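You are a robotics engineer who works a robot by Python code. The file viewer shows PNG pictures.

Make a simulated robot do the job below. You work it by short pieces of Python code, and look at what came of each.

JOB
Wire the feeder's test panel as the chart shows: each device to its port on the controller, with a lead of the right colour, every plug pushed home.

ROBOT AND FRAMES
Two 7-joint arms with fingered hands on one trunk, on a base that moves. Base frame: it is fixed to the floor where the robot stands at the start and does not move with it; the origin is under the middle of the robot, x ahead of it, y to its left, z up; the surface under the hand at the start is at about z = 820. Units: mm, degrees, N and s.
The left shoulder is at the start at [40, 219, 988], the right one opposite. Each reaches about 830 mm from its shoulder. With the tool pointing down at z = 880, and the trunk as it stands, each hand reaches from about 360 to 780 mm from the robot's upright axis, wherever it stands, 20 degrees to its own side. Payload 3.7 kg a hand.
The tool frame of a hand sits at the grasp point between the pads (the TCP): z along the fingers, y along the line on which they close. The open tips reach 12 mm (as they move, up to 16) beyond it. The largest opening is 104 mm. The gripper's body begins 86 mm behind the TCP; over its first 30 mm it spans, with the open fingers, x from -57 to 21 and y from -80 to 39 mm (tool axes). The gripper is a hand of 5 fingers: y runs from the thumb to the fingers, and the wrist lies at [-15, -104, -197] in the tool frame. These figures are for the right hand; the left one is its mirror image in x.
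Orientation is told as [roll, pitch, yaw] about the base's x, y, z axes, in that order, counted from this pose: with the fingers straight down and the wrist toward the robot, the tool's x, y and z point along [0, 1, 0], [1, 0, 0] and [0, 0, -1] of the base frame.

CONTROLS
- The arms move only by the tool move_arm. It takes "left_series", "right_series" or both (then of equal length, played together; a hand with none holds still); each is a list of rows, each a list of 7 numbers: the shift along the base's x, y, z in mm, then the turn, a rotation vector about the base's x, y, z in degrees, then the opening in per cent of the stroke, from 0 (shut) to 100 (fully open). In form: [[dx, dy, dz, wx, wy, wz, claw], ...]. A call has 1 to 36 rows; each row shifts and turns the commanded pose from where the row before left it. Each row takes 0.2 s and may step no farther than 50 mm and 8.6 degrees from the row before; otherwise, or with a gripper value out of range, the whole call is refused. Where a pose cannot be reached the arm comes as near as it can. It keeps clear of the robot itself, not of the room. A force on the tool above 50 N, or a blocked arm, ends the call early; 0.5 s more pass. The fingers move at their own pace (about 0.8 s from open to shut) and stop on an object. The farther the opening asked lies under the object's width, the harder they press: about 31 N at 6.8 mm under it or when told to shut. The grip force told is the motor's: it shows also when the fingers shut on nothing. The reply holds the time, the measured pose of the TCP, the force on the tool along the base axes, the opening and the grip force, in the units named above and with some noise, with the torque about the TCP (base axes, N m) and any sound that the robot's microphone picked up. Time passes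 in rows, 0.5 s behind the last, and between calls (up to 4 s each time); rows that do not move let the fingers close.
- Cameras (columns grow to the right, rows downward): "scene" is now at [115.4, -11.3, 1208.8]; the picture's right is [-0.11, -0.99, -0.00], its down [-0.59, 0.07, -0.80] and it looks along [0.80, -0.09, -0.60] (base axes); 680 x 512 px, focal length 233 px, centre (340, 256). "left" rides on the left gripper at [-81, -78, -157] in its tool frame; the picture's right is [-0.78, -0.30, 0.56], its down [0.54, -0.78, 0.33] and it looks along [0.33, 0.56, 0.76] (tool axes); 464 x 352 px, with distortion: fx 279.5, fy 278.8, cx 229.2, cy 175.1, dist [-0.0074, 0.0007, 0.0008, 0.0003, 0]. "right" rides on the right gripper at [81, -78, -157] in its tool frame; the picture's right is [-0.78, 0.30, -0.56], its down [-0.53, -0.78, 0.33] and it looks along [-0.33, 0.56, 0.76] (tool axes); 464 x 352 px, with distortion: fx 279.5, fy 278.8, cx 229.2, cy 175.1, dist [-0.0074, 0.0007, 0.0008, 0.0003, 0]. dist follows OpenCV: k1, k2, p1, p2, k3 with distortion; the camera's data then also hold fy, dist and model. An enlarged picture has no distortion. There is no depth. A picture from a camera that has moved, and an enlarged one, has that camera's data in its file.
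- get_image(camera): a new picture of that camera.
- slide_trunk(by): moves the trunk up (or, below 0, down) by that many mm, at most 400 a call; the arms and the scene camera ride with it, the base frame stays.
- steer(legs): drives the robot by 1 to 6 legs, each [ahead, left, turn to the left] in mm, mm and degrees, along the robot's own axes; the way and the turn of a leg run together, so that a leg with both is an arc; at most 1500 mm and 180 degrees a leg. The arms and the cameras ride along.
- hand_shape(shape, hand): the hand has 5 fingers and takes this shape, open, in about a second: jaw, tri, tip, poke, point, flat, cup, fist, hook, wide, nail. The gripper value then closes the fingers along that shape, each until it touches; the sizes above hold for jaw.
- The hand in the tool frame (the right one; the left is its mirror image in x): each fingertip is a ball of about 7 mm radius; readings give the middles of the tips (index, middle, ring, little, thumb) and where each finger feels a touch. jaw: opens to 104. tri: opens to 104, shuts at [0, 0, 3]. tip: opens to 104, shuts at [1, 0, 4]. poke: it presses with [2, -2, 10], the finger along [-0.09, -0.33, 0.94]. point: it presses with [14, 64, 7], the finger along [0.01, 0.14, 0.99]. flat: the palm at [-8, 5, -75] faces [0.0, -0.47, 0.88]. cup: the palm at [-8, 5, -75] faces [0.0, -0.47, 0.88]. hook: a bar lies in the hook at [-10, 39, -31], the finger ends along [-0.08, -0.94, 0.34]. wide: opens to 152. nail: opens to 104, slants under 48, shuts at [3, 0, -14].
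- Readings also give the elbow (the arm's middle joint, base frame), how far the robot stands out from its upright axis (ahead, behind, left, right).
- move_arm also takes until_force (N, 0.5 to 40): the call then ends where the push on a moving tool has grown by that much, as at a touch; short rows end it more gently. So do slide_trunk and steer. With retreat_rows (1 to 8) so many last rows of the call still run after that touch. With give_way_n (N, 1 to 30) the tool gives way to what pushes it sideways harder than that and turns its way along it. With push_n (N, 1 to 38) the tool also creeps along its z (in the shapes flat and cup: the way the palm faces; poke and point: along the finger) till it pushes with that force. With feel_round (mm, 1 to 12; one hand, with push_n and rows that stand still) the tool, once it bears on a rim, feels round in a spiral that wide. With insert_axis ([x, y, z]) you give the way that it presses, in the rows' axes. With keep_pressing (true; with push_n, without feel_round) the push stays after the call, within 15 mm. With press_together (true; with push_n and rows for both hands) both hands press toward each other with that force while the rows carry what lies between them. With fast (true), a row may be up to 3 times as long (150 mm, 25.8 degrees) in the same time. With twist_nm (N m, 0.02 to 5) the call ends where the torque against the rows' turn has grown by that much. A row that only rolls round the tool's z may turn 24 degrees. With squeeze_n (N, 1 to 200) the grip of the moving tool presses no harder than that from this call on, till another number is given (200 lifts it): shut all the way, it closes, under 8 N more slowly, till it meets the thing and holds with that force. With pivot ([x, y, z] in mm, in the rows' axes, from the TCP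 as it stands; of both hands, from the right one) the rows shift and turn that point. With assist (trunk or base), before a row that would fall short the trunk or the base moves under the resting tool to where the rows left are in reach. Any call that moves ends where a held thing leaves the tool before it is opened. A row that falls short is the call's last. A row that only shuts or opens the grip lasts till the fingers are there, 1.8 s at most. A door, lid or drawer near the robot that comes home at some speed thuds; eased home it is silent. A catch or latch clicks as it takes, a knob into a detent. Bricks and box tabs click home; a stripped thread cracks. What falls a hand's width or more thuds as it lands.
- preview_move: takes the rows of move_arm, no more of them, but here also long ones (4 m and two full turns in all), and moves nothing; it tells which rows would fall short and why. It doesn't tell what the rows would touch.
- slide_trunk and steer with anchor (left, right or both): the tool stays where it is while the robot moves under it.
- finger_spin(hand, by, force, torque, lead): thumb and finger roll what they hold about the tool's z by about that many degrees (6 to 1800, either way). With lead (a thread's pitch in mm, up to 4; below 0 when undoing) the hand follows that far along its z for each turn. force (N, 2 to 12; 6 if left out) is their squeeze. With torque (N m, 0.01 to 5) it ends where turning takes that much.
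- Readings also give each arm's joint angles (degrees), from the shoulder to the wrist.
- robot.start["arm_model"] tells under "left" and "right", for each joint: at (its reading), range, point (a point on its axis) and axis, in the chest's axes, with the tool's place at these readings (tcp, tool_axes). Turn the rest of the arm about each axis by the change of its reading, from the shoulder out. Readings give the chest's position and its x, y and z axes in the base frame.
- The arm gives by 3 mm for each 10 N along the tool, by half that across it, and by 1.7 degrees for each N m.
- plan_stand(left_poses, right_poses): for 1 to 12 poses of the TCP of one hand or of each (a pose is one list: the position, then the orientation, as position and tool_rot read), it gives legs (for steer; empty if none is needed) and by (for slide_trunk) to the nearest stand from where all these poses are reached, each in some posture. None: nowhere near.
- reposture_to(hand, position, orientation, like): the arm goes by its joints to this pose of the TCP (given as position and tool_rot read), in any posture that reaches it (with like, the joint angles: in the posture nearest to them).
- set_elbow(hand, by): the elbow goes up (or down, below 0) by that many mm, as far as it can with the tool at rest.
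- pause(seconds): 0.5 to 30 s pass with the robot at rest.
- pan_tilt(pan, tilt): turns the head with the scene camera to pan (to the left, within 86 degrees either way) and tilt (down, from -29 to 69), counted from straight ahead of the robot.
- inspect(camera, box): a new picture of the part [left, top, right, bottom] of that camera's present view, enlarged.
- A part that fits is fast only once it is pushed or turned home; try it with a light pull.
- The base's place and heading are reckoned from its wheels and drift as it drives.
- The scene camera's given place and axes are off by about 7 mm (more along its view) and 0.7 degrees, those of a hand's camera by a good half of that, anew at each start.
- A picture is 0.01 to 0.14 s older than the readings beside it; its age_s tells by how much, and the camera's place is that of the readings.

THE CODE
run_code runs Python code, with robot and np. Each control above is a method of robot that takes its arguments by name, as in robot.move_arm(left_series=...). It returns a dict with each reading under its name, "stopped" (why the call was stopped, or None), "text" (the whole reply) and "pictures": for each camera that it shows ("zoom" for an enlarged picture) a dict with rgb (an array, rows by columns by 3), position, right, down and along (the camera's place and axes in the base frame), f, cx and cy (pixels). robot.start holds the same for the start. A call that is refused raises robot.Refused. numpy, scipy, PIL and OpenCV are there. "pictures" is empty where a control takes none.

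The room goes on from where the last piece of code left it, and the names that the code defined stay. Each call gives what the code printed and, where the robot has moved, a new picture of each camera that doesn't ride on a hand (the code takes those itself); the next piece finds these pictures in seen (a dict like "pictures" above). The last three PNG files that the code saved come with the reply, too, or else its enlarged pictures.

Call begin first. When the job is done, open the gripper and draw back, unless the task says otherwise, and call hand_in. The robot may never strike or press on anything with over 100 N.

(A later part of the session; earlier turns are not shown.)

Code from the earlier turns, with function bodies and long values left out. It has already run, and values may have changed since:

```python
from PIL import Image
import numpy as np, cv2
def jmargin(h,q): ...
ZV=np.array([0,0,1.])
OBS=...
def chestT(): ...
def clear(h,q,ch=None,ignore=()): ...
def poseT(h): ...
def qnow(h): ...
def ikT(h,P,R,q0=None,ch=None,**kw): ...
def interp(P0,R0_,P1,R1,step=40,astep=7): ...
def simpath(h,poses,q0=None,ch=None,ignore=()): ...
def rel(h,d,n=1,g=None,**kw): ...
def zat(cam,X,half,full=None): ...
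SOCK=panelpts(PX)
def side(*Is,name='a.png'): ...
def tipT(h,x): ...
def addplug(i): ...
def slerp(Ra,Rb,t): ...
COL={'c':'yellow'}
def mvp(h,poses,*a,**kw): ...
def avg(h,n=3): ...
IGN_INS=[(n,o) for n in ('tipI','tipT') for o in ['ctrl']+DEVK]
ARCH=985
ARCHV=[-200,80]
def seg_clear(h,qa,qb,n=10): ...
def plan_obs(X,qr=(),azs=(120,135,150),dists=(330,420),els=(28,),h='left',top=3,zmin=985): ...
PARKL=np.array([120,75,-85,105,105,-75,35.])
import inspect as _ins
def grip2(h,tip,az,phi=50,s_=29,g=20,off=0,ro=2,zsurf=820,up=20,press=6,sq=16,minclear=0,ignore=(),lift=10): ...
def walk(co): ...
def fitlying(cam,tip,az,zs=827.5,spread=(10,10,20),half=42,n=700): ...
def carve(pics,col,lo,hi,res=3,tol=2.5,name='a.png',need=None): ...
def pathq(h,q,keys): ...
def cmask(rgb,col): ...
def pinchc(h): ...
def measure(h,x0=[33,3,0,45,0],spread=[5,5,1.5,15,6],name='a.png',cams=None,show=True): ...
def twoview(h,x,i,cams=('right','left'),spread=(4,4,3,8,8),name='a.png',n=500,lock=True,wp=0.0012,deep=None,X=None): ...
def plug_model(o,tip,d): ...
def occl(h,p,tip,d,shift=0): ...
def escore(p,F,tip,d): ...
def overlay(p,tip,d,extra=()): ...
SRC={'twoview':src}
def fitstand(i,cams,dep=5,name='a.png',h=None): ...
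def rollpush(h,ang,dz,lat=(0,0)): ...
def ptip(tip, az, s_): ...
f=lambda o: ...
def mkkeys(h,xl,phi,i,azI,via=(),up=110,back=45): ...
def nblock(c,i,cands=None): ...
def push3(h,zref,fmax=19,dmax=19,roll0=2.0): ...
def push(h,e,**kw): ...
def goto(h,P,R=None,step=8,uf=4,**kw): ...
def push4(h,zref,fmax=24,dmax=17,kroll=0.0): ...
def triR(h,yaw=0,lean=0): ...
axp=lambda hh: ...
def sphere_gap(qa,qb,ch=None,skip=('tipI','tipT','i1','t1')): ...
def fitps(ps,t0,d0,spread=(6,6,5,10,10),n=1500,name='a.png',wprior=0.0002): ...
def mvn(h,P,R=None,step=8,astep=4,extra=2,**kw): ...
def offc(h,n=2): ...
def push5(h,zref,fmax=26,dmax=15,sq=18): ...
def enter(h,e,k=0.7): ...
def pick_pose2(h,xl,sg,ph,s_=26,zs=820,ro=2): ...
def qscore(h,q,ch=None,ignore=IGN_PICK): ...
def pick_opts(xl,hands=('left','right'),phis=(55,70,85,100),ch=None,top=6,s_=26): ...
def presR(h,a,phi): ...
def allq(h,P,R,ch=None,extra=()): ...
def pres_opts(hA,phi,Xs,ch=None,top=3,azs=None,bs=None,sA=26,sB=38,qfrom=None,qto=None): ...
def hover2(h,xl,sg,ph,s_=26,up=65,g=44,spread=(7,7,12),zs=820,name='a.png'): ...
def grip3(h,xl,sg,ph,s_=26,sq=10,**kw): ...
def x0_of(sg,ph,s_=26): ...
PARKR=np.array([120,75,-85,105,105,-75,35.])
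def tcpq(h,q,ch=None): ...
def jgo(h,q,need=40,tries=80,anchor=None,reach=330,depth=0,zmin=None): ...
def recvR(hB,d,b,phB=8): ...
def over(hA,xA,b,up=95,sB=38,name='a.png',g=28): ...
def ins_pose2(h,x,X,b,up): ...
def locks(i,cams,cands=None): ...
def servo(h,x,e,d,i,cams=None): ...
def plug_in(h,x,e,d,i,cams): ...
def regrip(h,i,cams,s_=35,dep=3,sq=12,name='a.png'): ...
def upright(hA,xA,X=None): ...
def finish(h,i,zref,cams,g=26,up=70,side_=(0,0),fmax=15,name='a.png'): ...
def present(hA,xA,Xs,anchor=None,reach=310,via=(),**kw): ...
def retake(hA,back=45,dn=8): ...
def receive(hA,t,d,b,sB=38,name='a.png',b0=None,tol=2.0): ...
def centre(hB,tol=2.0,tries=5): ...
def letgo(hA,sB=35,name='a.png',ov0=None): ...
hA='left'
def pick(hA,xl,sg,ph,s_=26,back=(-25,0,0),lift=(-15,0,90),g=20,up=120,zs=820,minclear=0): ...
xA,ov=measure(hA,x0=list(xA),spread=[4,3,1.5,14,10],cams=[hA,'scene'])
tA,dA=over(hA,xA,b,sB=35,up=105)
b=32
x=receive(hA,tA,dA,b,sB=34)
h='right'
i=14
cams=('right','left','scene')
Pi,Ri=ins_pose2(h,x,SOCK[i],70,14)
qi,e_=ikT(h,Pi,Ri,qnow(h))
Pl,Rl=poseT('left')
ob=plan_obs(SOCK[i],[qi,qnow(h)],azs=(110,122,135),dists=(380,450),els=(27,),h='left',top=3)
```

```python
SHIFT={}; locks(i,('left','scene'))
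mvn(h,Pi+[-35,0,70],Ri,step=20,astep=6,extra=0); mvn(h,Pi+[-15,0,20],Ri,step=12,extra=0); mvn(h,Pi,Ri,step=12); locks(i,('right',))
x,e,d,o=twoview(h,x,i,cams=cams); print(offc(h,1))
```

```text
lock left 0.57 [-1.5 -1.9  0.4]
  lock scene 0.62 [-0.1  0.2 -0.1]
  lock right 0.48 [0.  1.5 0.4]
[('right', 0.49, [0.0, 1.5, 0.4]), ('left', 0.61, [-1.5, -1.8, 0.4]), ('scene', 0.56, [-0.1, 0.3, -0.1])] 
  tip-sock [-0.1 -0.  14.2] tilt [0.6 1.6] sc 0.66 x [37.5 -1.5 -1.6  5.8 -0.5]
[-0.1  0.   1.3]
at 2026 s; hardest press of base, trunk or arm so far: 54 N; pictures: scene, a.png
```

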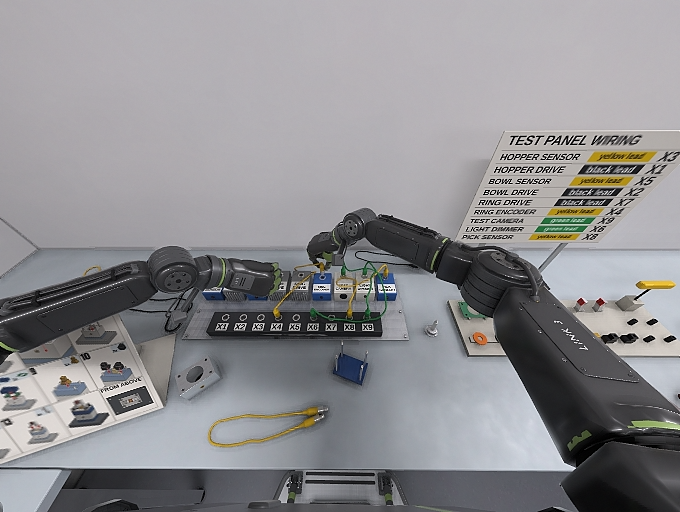

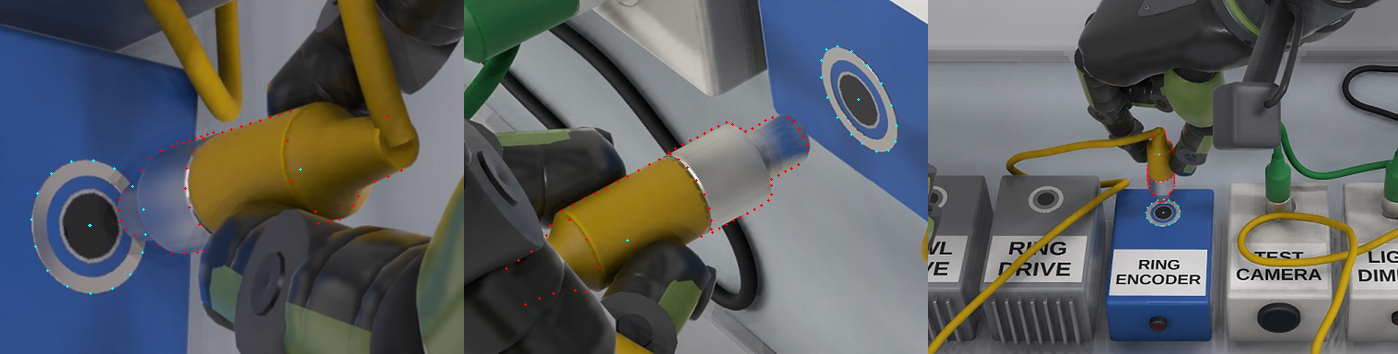

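```python
snap,x,zref=plug_in(h,x,e,d,i,cams)
if snap: print(finish(h,i,zref,cams,up=90))
```

```text
[('right', 0.38, [-0.1, -0.3, -0.2]), ('left', 0.47, [-1.6, -1.8, 0.3]), ('scene', 0.32, [-0.0, 0.3, 0.0])] 
  tip-sock [-0.3 -0.6  3.6] tilt [0.7 0.7] sc 0.65 x [36.2 -1.4  0.7  5.7 -0.2]
  enter depth 2.7 [] w 6.9 [-0.9 -0.4 -0.1]
  push 3.1 F [ 0.6 -0.4  2.1] [] w 7.2 12.6 x 1.7 -0.1 tx [2.6, 0.0] 
  push 2.9 F [1.1 0.3 3.8] [] w 8.2 13.2 x 1.7 -0.1 tx [2.7, -0.1] 
  push 6.0 F [-0.4 -0.8  3.5] [] w 8.2 13.1 x 2.3 0.0 tx [2.6, 0.4] 
  push 3.7 F [0.  0.  4.9] [] w 8.3 12.7 x 2.3 1.1 tx [1.5, -0.1] 
  push 6.3 F [-0.4 -1.3  7.5] [] w 8.4 13.3 x 2.3 1.1 tx [1.6, -0.2] 
  push 6.3 F [-0.5 -1.5 10.1] [] w 6.4 13.0 x 1.2 1.5 tx [1.3, -0.2] 
  push 6.7 F [-0.5 -0.7 10.3] [] w 6.4 13.1 x 1.2 1.5 tx [0.6, -0.8] 
  push 10.8 F [ 0.3  0.2 10.2] ['heard: snap'] w 6.2 12.6 x 1.2 1.4 tx [1.1, 1.0] 
  seat 14.3 [-2.5 -3.3 14.4] []
  sounds [] [] []
standing [ 0.1  0.4  9.6 -0.4  0.1] 0.78
[ 0.1  0.4  9.6 -0.4  0.1]
at 2049 s; hardest press of base, trunk or arm so far: 54 N; pictures: scene, b.png, a.png
```

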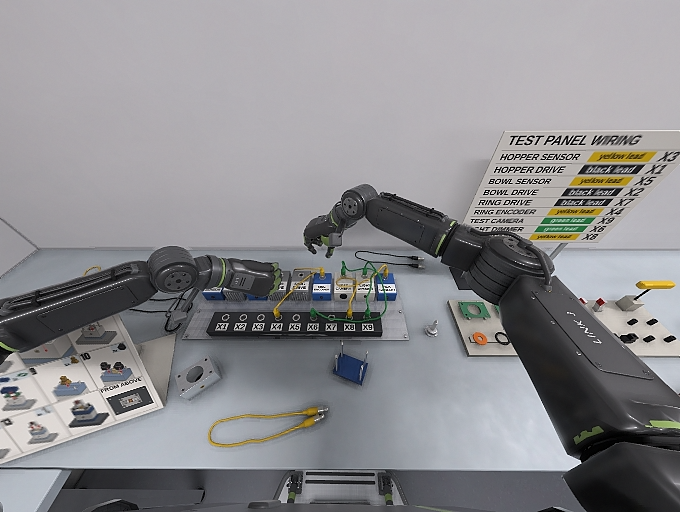

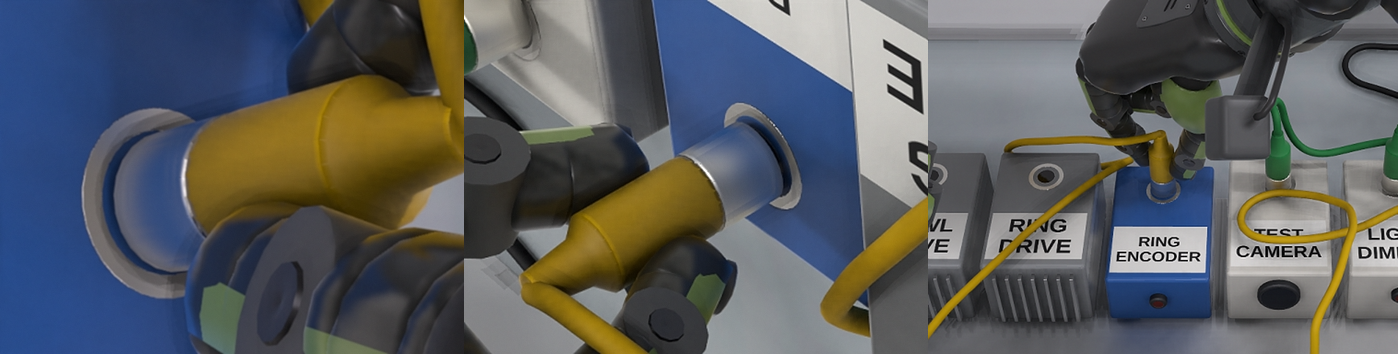

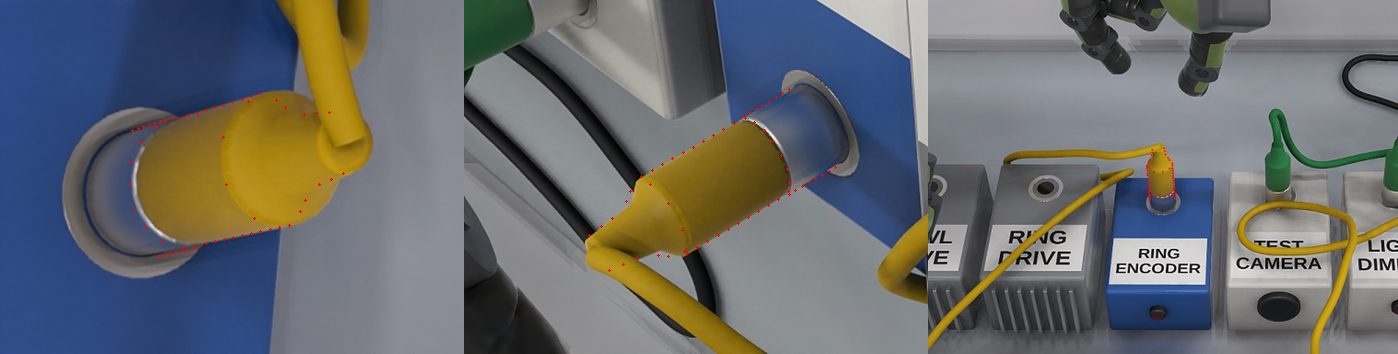

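```python
rel('right',[0,0,60],n=3); jgo('right',PARKR); jgo('left',PARKL)
print(COL); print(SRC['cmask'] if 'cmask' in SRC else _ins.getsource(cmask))
p=zat('scene',np.array([850,-60,840.]),260); Image.fromarray(p['rgb']).save('b.png')
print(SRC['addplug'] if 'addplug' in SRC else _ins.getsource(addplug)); print(ARCH,ARCHV, list(OBS))
```

```text
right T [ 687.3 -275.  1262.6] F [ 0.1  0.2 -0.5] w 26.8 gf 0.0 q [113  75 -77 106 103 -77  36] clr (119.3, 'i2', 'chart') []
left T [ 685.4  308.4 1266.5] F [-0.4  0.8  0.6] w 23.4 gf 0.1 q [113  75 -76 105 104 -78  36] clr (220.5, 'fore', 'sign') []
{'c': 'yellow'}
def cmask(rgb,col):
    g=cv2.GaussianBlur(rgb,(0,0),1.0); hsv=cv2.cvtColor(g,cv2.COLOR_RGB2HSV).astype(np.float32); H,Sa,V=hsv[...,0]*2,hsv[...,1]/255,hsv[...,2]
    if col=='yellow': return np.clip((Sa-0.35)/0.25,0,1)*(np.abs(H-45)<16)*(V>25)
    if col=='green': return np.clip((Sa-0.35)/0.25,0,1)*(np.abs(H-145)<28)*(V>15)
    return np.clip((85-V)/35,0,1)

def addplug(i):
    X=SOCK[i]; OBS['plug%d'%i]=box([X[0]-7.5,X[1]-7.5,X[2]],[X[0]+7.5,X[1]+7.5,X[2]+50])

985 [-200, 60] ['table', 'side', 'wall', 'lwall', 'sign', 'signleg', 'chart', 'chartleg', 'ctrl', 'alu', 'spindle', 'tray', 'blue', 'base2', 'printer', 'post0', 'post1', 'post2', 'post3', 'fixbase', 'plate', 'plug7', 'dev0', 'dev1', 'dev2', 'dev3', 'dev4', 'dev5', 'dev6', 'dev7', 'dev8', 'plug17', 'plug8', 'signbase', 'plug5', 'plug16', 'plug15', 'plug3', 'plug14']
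at 2057 s; hardest press of base, trunk or arm so far: 54 N; pictures: scene, b.png
```

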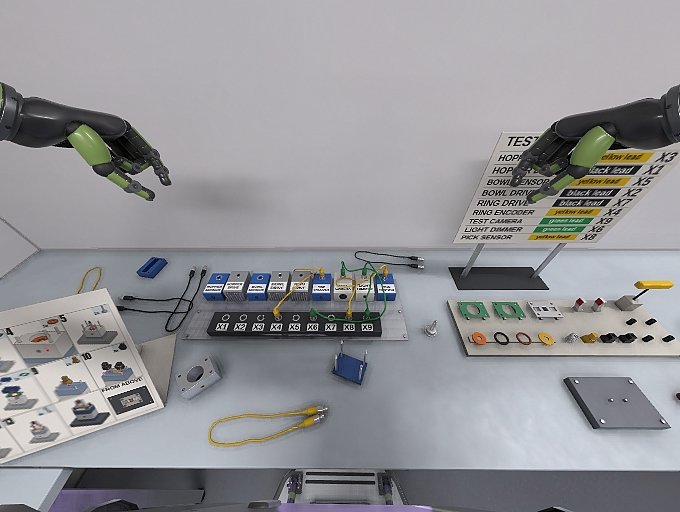

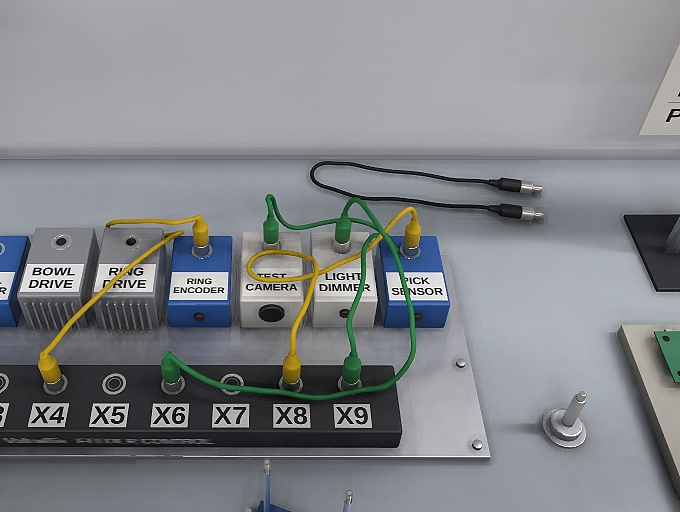

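```python
COL['c']='black'; ARCHV=[-200,200]
xl,ov=fitlying('scene',(918,-283),-95,spread=(12,12,15)); xb,ov2=fitlying('scene',(958,-290),-100,spread=(12,12,15)); side(ov,ov2,name='a.png')
po=pick_opts(xl,hands=('right',),top=10,phis=(70,85,100))
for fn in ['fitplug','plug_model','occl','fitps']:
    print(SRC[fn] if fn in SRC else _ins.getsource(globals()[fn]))
```

```text
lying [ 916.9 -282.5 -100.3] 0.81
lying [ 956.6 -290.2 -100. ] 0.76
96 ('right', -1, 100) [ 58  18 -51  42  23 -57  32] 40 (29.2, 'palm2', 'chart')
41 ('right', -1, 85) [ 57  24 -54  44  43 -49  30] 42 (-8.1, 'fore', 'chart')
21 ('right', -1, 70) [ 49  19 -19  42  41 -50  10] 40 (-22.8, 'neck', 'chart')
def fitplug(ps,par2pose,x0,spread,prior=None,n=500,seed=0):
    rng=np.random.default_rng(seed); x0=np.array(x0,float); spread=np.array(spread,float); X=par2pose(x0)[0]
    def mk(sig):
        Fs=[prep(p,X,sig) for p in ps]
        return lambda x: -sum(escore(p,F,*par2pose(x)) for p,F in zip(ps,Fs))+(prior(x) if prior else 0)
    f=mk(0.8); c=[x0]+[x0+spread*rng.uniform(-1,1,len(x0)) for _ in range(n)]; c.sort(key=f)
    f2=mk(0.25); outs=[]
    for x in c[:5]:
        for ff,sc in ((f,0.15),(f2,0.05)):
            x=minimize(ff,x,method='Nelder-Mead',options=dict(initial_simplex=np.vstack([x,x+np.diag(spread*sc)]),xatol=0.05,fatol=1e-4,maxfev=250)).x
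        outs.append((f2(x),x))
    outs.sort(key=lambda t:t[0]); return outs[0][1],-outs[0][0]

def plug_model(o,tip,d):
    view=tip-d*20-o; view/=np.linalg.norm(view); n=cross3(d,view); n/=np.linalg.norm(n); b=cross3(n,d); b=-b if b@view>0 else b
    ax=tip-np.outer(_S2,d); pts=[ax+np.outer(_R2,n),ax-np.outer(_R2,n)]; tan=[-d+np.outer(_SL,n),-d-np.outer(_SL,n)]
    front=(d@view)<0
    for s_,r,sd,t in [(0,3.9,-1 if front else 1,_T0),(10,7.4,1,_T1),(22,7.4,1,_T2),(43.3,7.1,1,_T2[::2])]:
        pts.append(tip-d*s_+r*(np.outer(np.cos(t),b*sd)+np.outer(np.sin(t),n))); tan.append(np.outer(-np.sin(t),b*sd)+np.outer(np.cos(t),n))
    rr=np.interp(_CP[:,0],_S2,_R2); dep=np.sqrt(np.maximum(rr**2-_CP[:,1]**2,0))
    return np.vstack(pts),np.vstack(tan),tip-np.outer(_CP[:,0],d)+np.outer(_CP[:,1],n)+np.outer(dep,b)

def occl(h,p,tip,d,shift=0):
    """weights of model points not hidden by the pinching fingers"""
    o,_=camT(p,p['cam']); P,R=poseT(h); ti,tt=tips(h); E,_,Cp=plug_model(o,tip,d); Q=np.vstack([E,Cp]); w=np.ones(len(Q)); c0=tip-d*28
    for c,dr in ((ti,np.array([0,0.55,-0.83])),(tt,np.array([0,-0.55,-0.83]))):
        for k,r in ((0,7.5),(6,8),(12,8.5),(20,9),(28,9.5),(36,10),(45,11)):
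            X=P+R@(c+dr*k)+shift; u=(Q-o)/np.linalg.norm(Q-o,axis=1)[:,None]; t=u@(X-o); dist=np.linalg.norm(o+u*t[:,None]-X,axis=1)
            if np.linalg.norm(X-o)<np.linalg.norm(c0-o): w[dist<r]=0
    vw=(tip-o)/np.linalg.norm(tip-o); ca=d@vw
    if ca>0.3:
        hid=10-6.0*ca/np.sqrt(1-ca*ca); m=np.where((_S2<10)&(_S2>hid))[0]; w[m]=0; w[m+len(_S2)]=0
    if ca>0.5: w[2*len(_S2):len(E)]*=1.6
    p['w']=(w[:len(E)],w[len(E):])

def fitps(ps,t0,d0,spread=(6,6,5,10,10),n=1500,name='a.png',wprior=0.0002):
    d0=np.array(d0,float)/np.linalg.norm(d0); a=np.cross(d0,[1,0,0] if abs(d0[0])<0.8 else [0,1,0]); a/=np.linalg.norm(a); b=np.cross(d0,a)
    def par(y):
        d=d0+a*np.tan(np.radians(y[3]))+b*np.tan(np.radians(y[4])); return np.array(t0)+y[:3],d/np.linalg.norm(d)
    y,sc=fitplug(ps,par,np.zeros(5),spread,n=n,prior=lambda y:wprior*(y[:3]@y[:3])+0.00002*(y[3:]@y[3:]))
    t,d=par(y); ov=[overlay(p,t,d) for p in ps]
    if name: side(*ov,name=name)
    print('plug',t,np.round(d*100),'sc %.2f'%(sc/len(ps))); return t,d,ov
at 2057 s; hardest press of base, trunk or arm so far: 54 N; pictures: a.png
```

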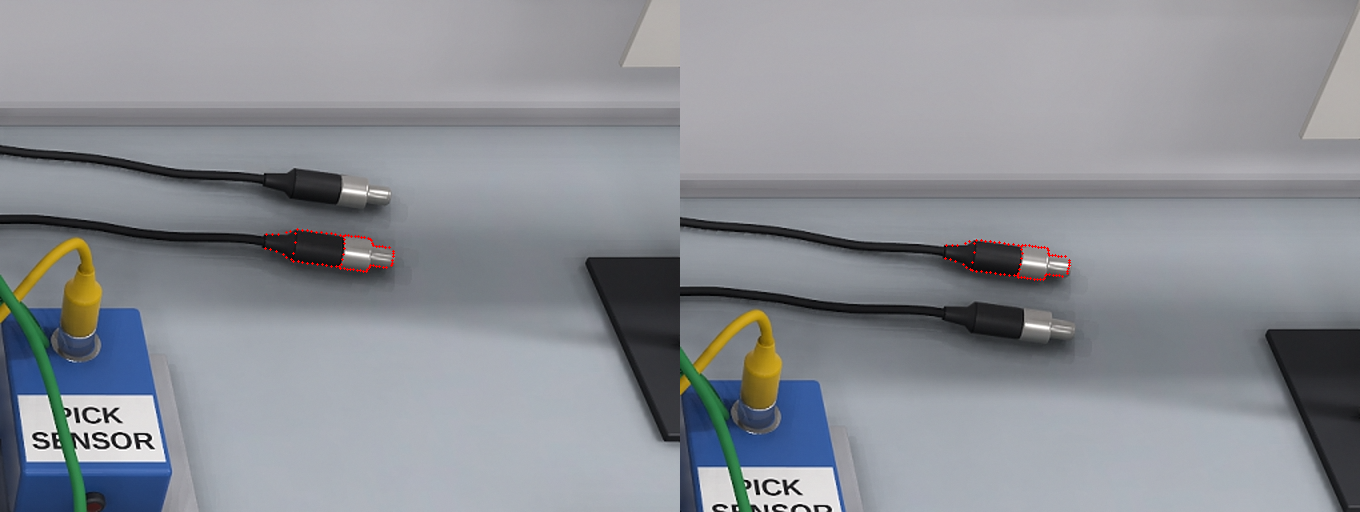

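```python
hA='right'; sg,ph=-1,104
pick_opts(xl,hands=('right',),phis=(100,104,108))
xA=pick(hA,xl,sg,ph,back=(-25,25,0),lift=(-10,20,70),up=110)
```

```text
110 ('right', -1, 108) [ 55   9 -34  38   2 -61  25] 32 (29.0, 'i2', 'wall')
103 ('right', -1, 104) [ 58  15 -51  40  19 -59  32] 38 (29.5, 'i2', 'wall')
96 ('right', -1, 100) [ 58  18 -51  42  23 -57  32] 40 (29.2, 'palm2', 'chart')
via [ 88  39 -52 101  74 -74  34] [44.7 18.7]
right T [ 897.  -231.8  941.2] F [-0.6 -0.2  0.4] w 26.8 gf 0.0 q [ 65  26 -60  66  29 -79  40] clr (44.9, 'edge', 'chart') []
lying [ 918.3 -279.9 -100.4] 0.73
down err [-0.3  1.3  0.6] [[3.3, 18.7, 11.9], None, None, None, None] True F [-1.   0.7 -0.1]
  shut w 8.2 9.2 F [ 1.4 -0.5  6.6] z 833.0 [[0.5, 9.4, 6.2], None, None, None, [0.0, -6.2, 3.2]]
  lifted w 8.6 gf 5.4 tips [[0.7, 11.9, 4.0], [-0.7, -13.0, 3.5]] touch [[0.7, 6.7, 4.3], [0.1, -7.2, 2.5]]
w 8.1 gf 5.1 tips [[0.9, 12.9, 4.7], [-0.3, -11.6, 2.6]] touch [[0.1, 8.0, 4.2], [-0.3, -6.0, 3.0]] [ 0.   0.  -0.4]
inhand [ 27.4  -6.6   3.5 -79.6  -1.1] 1.27 w 8.1 gf 5.9
at 2075 s; hardest press of base, trunk or arm so far: 54 N; pictures: scene, a.png
```

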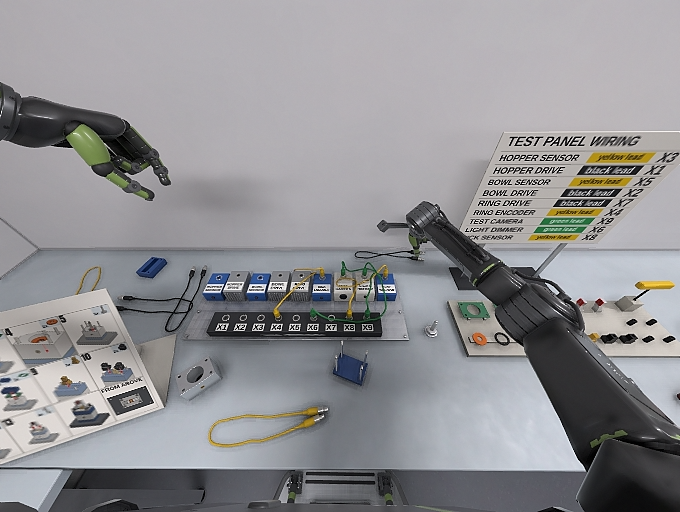

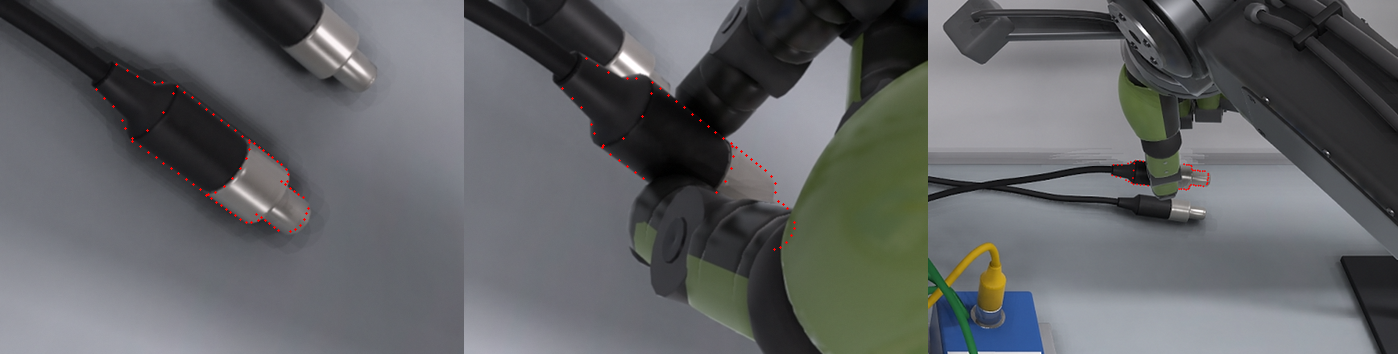

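```python
def presP(h,X,a,phi,sA=26):
    R=presR(h,a,phi); return np.array(X,float)+ZV*sA-R@[0,0,3.4],R
def chain(h,keys,step=25,astep=6):
    poses=[]; Pc,Rc=poseT(h)
    for P,R in keys: poses+=interp(Pc,Rc,np.array(P,float),R,step,astep); Pc,Rc=np.array(P,float),R
    return poses
P0,R0_=poseT('right')
for a_ in (30,45,60):
    P2,R2=presP('right',(830,-150,1180),a_,-80)
    keys=[((880,-170,1020),slerp(R0_,R2,0.25)),(P2,R2)]; print(a_,simpath('right',chain('right',keys)))
```

```text
30 {'err': np.float64(0.0), 'jm': 21, 'dj': 6, 'clear': (46.1, 'i2', 'wall'), 'q': array([ 39.,  23., -25., 123.,  -9., -80., 121.])}
45 {'err': np.float64(0.0), 'jm': 23, 'dj': 5, 'clear': (45.8, 'i2', 'wall'), 'q': array([ 35.,  27., -16., 121.,  13., -66., 108.])}
60 {'err': np.float64(0.0), 'jm': 30, 'dj': 5, 'clear': (45.5, 'i2', 'wall'), 'q': array([ 35.,  31., -10., 114.,  40., -56.,  91.])}
at 2075 s; hardest press of base, trunk or arm so far: 54 N; pictures: none, as the robot has not moved
```

```python
P2,R2=presP('right',(830,-150,1180),60,-80)
mvp('right',chain('right',[((880,-170,1020),slerp(R0_,R2,0.25)),(P2,R2)]),extra=2); print(avg('right',1),offc('right',1))
p=zat('scene',np.array([880,-150,960.]),290); Image.fromarray(p['rgb']).save('b.png')
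```

```text
sim err 0.0 jm 30 dj 5 (45.5, 'i2', 'wall') [ 35  31 -10 114  40 -56  91]
right T [ 830.5 -152.5 1206.8] F [-0.  -0.7  0.1] w 8.0 gf 5.1 q [ 36  32 -10 114  40 -56  91] clr (73.3, 'palm', 'chart') []
w 8.0 gf 5.2 tips [[0.9, 12.9, 4.7], [-0.3, -11.6, 2.6]] touch [[-0.2, 8.2, 3.3], [0.5, -6.1, 2.8]] [-2.   0.  -0.4]
at 2082 s; hardest press of base, trunk or arm so far: 54 N; pictures: scene, b.png
```

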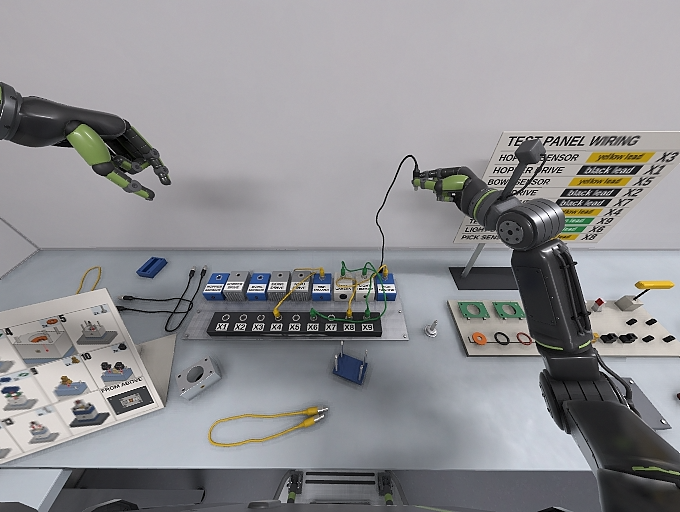

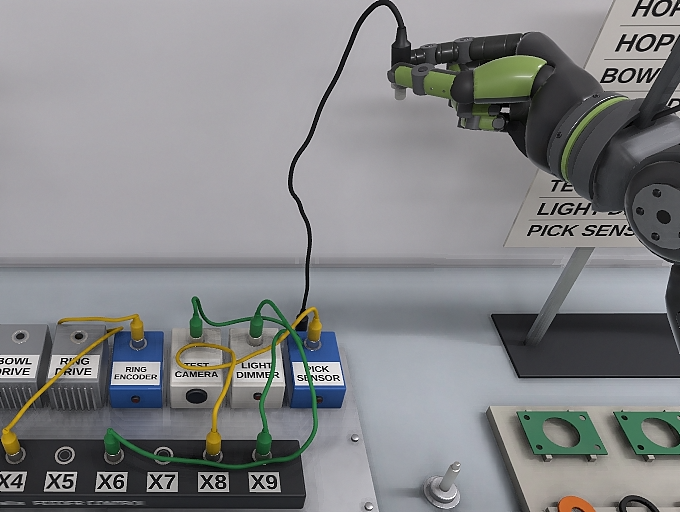

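```python
keys=[presP('right',X_,a_,-80) for X_,a_ in (((870,-150,1235),60),((880,280,1235),60),((880,290,1185),60),((880,200,1110),62),((880,100,1030),65))]
for k in range(1,6): print(simpath('right',chain('right',keys[:k])))
print(sphere_gap(qnow('left'),simpath('right',chain('right',keys[:2]))['q']))
```

```text
{'err': np.float64(0.0), 'jm': 34, 'dj': 5, 'clear': (54.3, 'palm2', 'chart'), 'q': array([ 49.,  30., -14., 104.,  42., -59.,  89.])}
{'err': np.float64(0.2), 'jm': 1, 'dj': 9, 'clear': (54.3, 'palm2', 'chart'), 'q': array([ 72., -22., -48.,  60.,  -8., -54., 129.])}
{'err': np.float64(0.2), 'jm': 1, 'dj': 9, 'clear': (54.3, 'palm2', 'chart'), 'q': array([ 67., -22., -52.,  58., -13., -50., 135.])}
{'err': np.float64(0.2), 'jm': 1, 'dj': 9, 'clear': (54.3, 'palm2', 'chart'), 'q': array([ 55.,  -5., -54.,  77., -10., -46., 132.])}
{'err': np.float64(0.2), 'jm': 1, 'dj': 9, 'clear': (54.3, 'palm2', 'chart'), 'q': array([ 46.,  12., -54.,  85.,  -6., -33., 132.])}
(87, 'i1', 'neck')
at 2082 s; hardest press of base, trunk or arm so far: 54 N; pictures: none, as the robot has not moved
```

```python
keys=[presP('right',X_,a_,-80) for X_,a_ in (((875,-150,1230),60),((890,60,1230),70),((895,250,1225),78))]
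poses=chain('right',keys,step=18); print(simpath('right',poses))
mvp('right',poses,extra=4); print(avg('right',1),offc('right',1))
p=zat('scene',np.array([900,250,1020.]),290); Image.fromarray(p['rgb']).save('b.png')
```

```text
{'err': np.float64(0.0), 'jm': 7, 'dj': 4, 'clear': (51.1, 'palm2', 'chart'), 'q': array([ 68., -16., -36.,  60.,  23., -40.,  92.])}
sim err 0.0 jm 7 dj 4 (51.1, 'palm2', 'chart') [ 68 -16 -36  60  23 -40  92]
right T [ 890.4  245.8 1250.7] F [0.3 0.  0. ] w 8.0 gf 5.3 q [ 79  -5 -61  62  28 -34 118] clr (76.0, 'i2', 'wall') []
w 8.0 gf 5.5 tips [[0.9, 11.9, 4.9], [1.4, -11.9, 2.7]] touch [[0.5, 7.8, 3.8], [1.4, -6.9, 2.4]] [-1.7  0.   0. ]
at 2093 s; hardest press of base, trunk or arm so far: 54 N; pictures: scene, b.png
```

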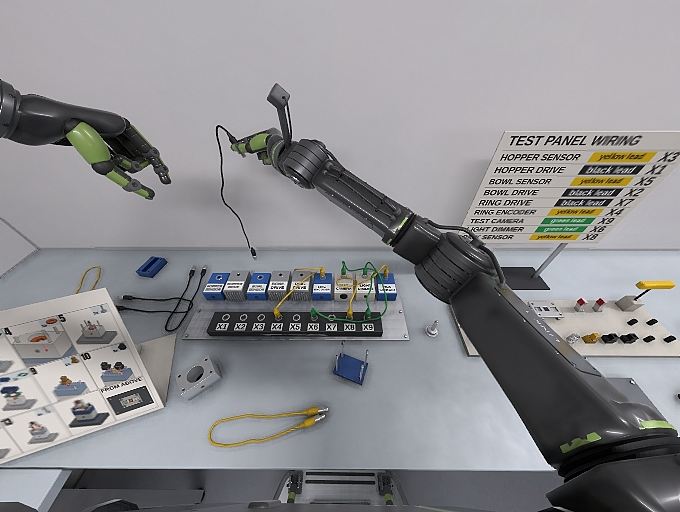

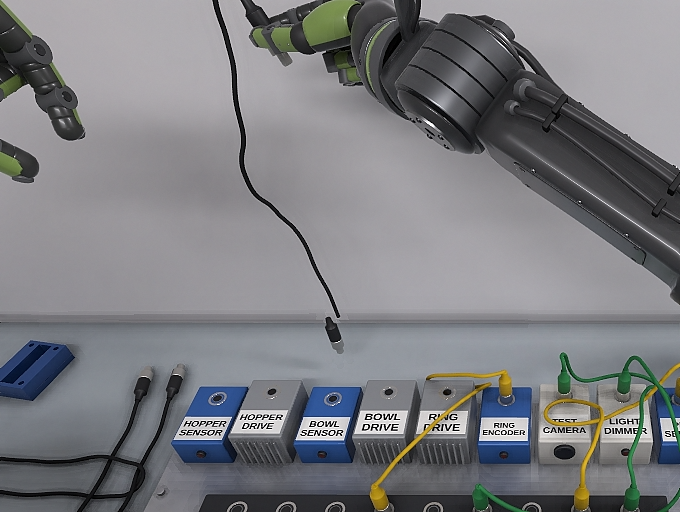

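```python
P0,R0_=poseT('right')
mvn('right',P0+[5,0,-25],R0_,step=8); 
im1=zat('scene',np.array([910,280,850.]),90)['rgb']
P2,R2=presP('right',(895,170,1140),75,-80)
mvp('right',chain('right',[(P0+[5,-25,-50],R0_),(P2,R2)],step=12),extra=2); print(avg('right',1),offc('right',1))
side(im1,zat('scene',np.array([910,280,850.]),90)['rgb'],name='b.png')
xA,ov=measure(hA,x0=[26,-3.4,0,-60,0],spread=[4,4,1.5,30,12],cams=[hA,'scene'])
```

```text
sim err 0.1 jm 20 dj 2 (68.1, 'i2', 'wall') [ 69   9 -66  75  18 -30 129]
right T [ 893.8  166.3 1165.8] F [ 0.6  0.4 -0.5] w 9.4 gf 5.4 q [ 71  10 -68  76  17 -30 133] clr (76.0, 'i2', 'wall') []
w 9.4 gf 5.6 tips [[0.4, 11.2, 3.6], [-0.1, -13.6, 3.4]] touch [[1.9, 7.2, 4.3], [0.1, -6.5, 3.0]] [ 0.8  0.  -0.1]
inhand [  22.4   -2.6   -0.8 -116.5   -1.2] 1.35 w 9.3 gf 5.3
at 2108 s; hardest press of base, trunk or arm so far: 54 N; pictures: scene, b.png, a.png
```

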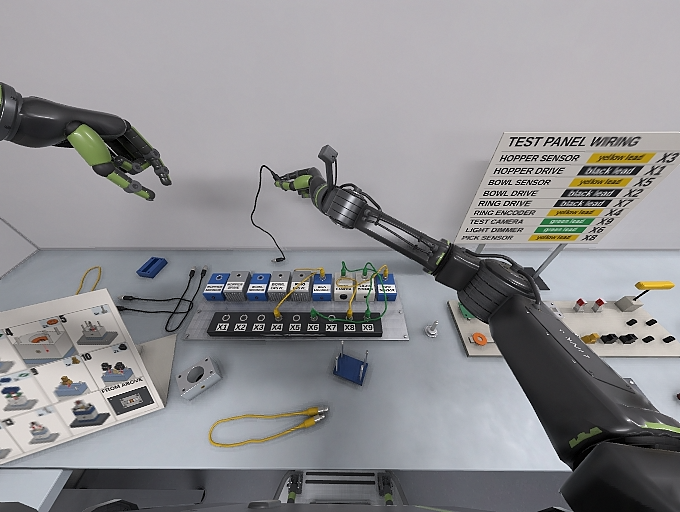

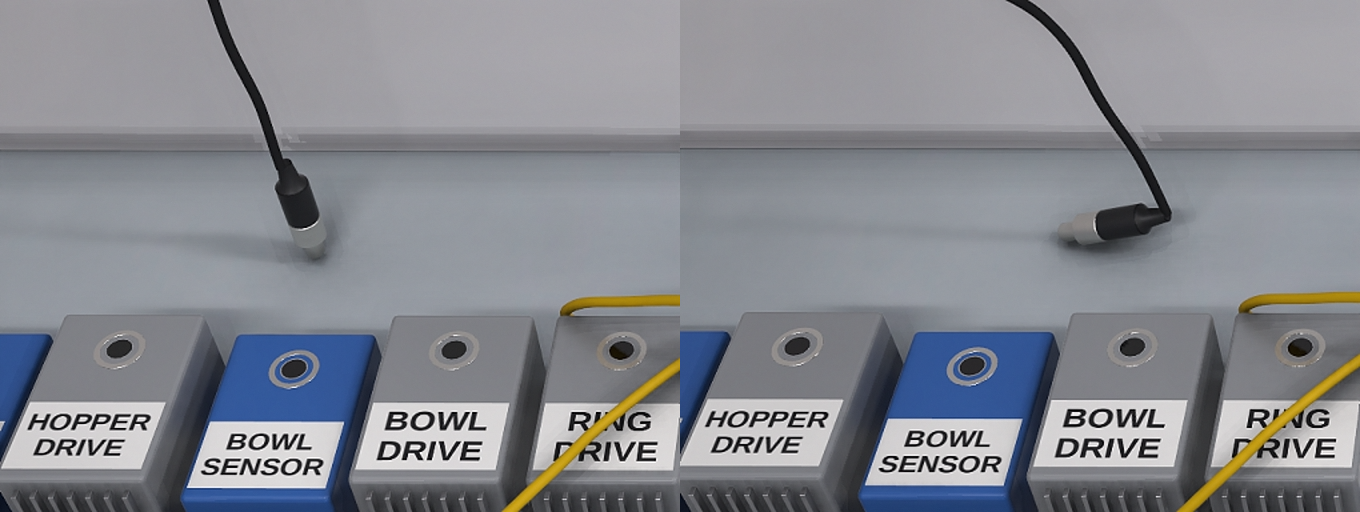

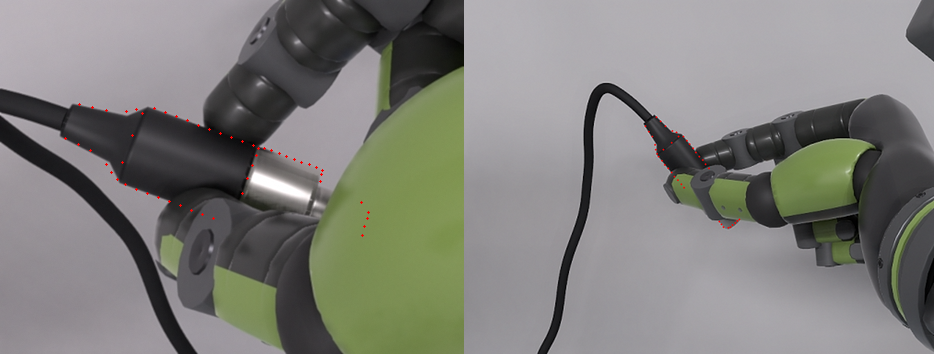

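```python
P2,R2=presP('right',(875,90,1030),72,-95)
poses=chain('right',[(P2,R2)],step=15); print(simpath('right',poses)); mvp('right',poses,extra=2)
xA,ov=measure(hA,x0=list(xA),spread=[4,3,1.5,15,8],cams=[hA,'scene']); t,d=tipT(hA,xA); print(t,d,offc(hA,1))
for b_ in (-90,-75,-60,-45,15,30,45):
    R=recvR('left',d,b_); P=t-d*35-R@[-0.5,0,3.4]; qs=allq('left',P,R,chestT())
    if qs: q=max(qs,key=lambda q:qscore('left',q,chestT(),())); print(b_,np.round(q).astype(int),round(jmargin('left',q)),sphere_gap(q,qnow('right')),clear('left',q))
p=zat('scene',np.array([900,200,930.]),170); Image.fromarray(p['rgb']).save('b.png')
```

```text
{'err': np.float64(0.0), 'jm': 33, 'dj': 4, 'clear': (62.3, 'fore', 'plug8'), 'q': array([ 38.,  11., -45.,  78., -14.,  -8., 139.])}
sim err 0.0 jm 33 dj 4 (62.3, 'fore', 'plug8') [ 38  11 -45  78 -14  -8 139]
right T [ 874.8   85.9 1056.1] F [ 0.5 -0.   0.1] w 8.7 gf 5.5 q [ 38  10 -44  78 -12  -8 137] clr (63.9, 'fore', 'plug8') []
inhand [  24.5   -5.9   -0.5 -112.4   -0.1] 1.13 w 8.7 gf 5.5
[ 873.7   84.5 1031. ] [-0.1 -0.3 -1. ] [-1.  0.  1.]
-90 [ 82   9 -45  23  99 -87 -81] 21 (25, 'tipI', 'c1') (66.7, 'fore', 'wall')
-75 [ 76  17 -48  45  96 -77 -57] 38 (24, 'tipI', 'c1') (70.8, 'edge', 'wall')
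-60 [ 74  22 -51  57  90 -70 -35] 45 (25, 'tipI', 'c1') (72.0, 'c3', 'wall')
-45 [ 74  24 -55  65  80 -66 -12] 47 (27, 'tipI', 'c1') (74.5, 'c3', 'wall')
15 [ 86  16 -73  64  59 -84  62] 31 (35, 'tipT', 't2') (71.6, 'i2', 'wall')
30 [ 90  11 -77  56  60 -91  73] 24 (34, 'tipT', 't2') (72.8, 'i2', 'wall')
45 [ 91   4 -78  43  61 -97  80] 18 (33, 'tipT', 'c1') (62.2, 'cam', 'wall')
at 2111 s; hardest press of base, trunk or arm so far: 54 N; pictures: scene, a.png, b.png
```

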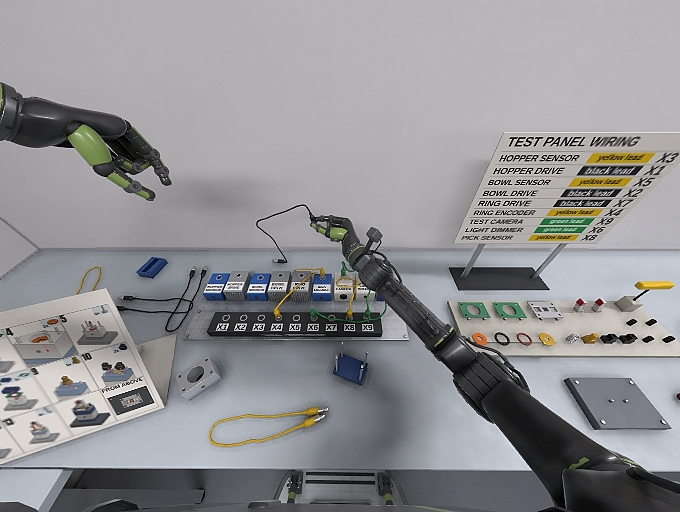

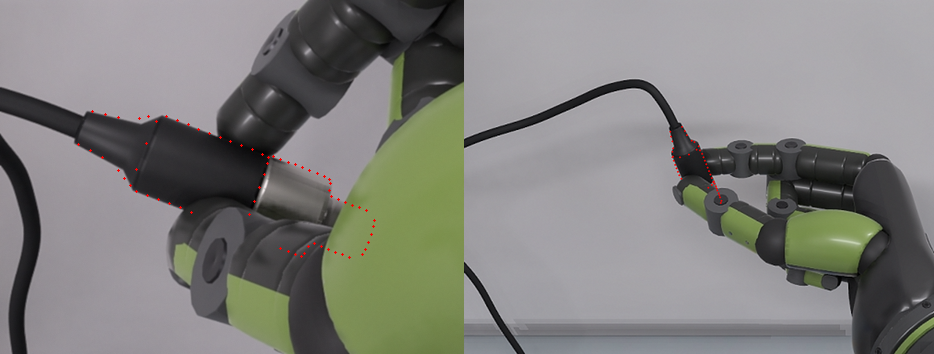

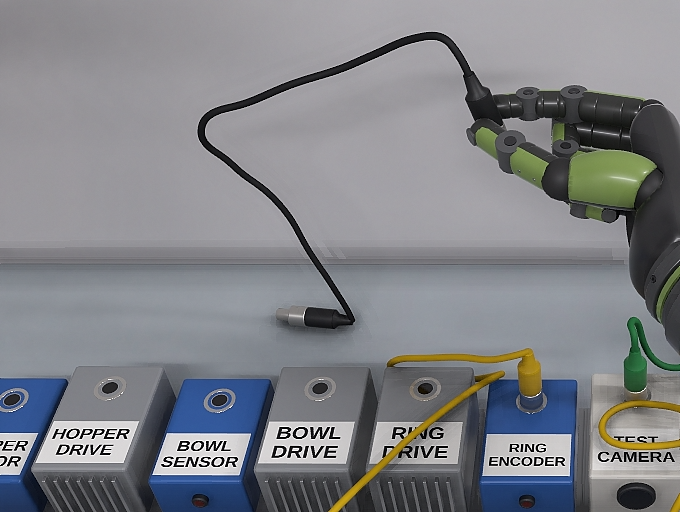

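```python
b=-65
tA,dA=over(hA,xA,b,sB=35,up=105); print(tA,dA,offc(hA,1))
```

```text
left T [ 877.3   95.3 1218.3] F [-0.3 -0.   0.1] w 27.2 gf 0.0 q [ 91  16 -45  44  91 -85 -37] clr (73.4, 'c3', 'wall') []
plug [ 879.5   84.3 1031.1] [  0. -30. -95.] sc 0.84
[ 879.5   84.3 1031.1] [ 0.  -0.3 -1. ] [-1.3  0.   0.1]
at 2117 s; hardest press of base, trunk or arm so far: 54 N; pictures: scene, a.png
```

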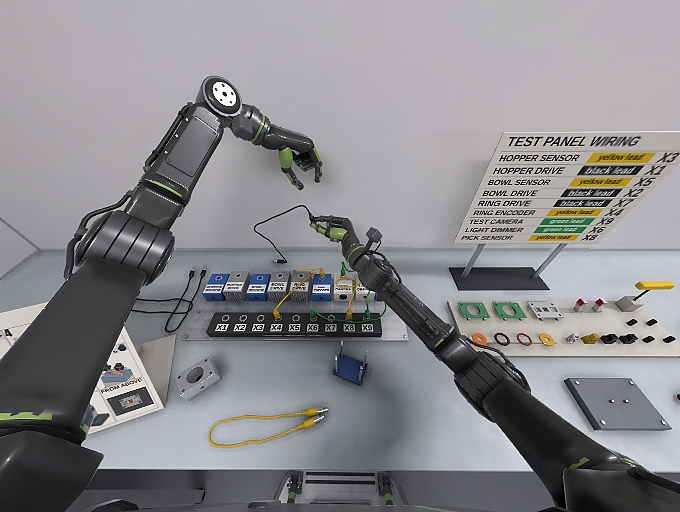

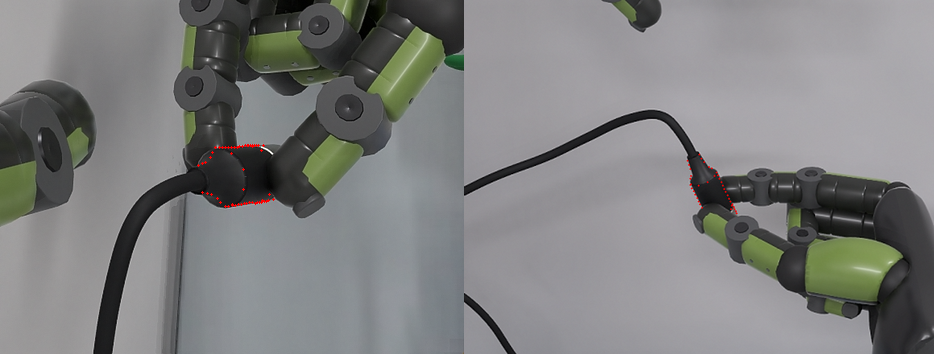

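```python
x=receive(hA,tA,dA,b,sB=35,b0=-35); h='left'; print(offc(h,1))
```

```text
plug [ 877.5   83.2 1030.4] [-10. -33. -94.] sc 0.73
  corr [ 1.5  0.2 -0.1]
  try 0 off [-6.4  0.   0.8] w 0.0 gf 4.2 tips [[-0.7, 8.4, 5.4], [0.6, -14.3, 3.6]] touch [[-2.7, 6.0, 6.9], [-2.9, -8.4, 3.3]]
  try 1 off [-0.7  0.   1.3] w 3.1 gf 4.3 tips [[-1.1, 8.0, 5.1], [-0.2, -16.0, 3.5]] touch [[-1.1, 5.6, 6.7], [-1.4, -9.6, 3.5]]
   held [-4.1  0.   1. ] w 1.7 gf 10.1 tips [[-1.1, 8.0, 5.1], [1.6, -15.8, 2.5]] touch [[-1.1, 5.0, 6.6], [-2.3, -10.6, 3.1]]
  try 2 off [-0.7  0.   5.3] w 2.6 gf 3.2 tips [[-1.5, 10.5, 5.4], [-0.7, -13.2, 2.8]] touch [[-0.5, 9.3, 7.6], [-1.5, -8.4, 3.3]]
   held [-4.   0.   2.1] w 0.3 gf 9.7 tips [[-1.7, 10.1, 6.0], [2.2, -12.1, 2.7]] touch [[0.2, 8.3, 7.3], [-2.1, -7.8, 3.7]]
  try 3 off [-1.6  0.   1.9] w 0.6 gf 3.9 tips [[-0.8, 10.8, 7.0], [-0.1, -12.7, 3.4]] touch [[-0.9, 7.8, 6.1], [-1.5, -6.8, 4.5]]
   held [-4.3  0.   0.3] w 1.1 gf 10.3 tips [[-5.3, 8.0, 6.3], [2.7, -9.7, 2.7]] touch [[-4.4, 5.6, 6.3], [-0.8, -6.1, 2.9]]
  try 4 off [3.  0.  2.3] w 14.1 gf 4.3 tips [[-0.9, 15.6, 4.3], [-0.2, -9.5, 2.7]] touch [[1.7, 13.4, 5.3], [0.8, -3.8, 3.8]]
  A: w 8.4 gf 12.1 tips [[1.5, 12.4, 4.6], [0.8, -10.3, 1.3]] touch [[1.4, 9.1, 3.3], [1.2, -6.6, 3.1]]
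None
at 2173 s; hardest press of base, trunk or arm so far: 54 N; pictures: scene, a.png
```

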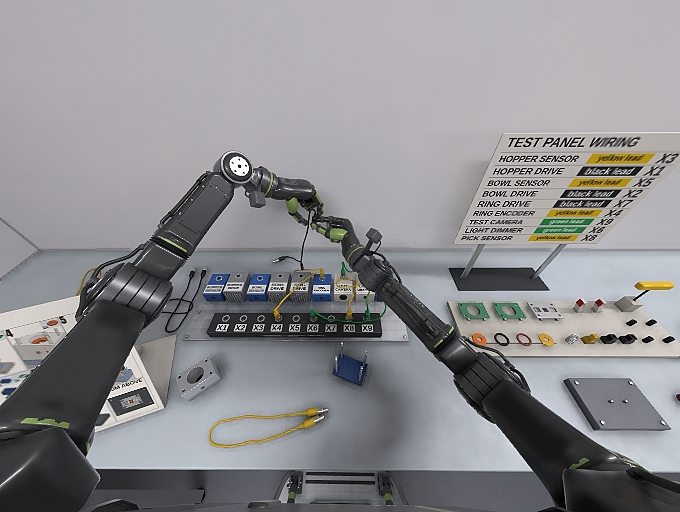

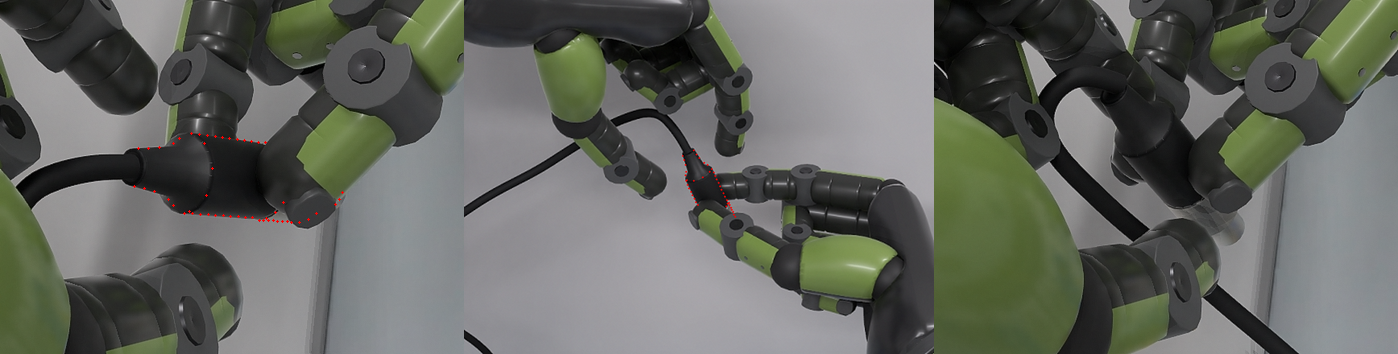

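```python
Pl,Rl=poseT('left'); rel('left',-Rl[:,2]*40,n=5,g=28); rel('left',-Rl[:,2]*50,n=4); rel('left',[0,0,0],n=2)
xA,ov=measure(hA,x0=[25,-3.4,0,-85,0],spread=[5,4,1.5,30,14],cams=[hA,'scene','left']); t,d=tipT(hA,xA); print(t,d,offc(hA,1),avg(hA,1))
p=zat('scene',np.array([900,150,960.]),170); Image.fromarray(p['rgb']).save('b.png')
```

```text
inhand [ 25.3  -5.9   2.1 -91.9   1.3] 1.96 w 9.1 gf 5.0
[ 877.9   92.2 1030. ] [ 0.  0. -1.] [ 0.4  0.  -0.6] w 9.1 gf 5.3 tips [[0.8, 11.9, 4.2], [0.8, -12.1, 3.2]] touch [[0.2, 7.2, 4.0], [0.6, -5.9, 2.7]]
at 2178 s; hardest press of base, trunk or arm so far: 54 N; pictures: scene, a.png, b.png
```

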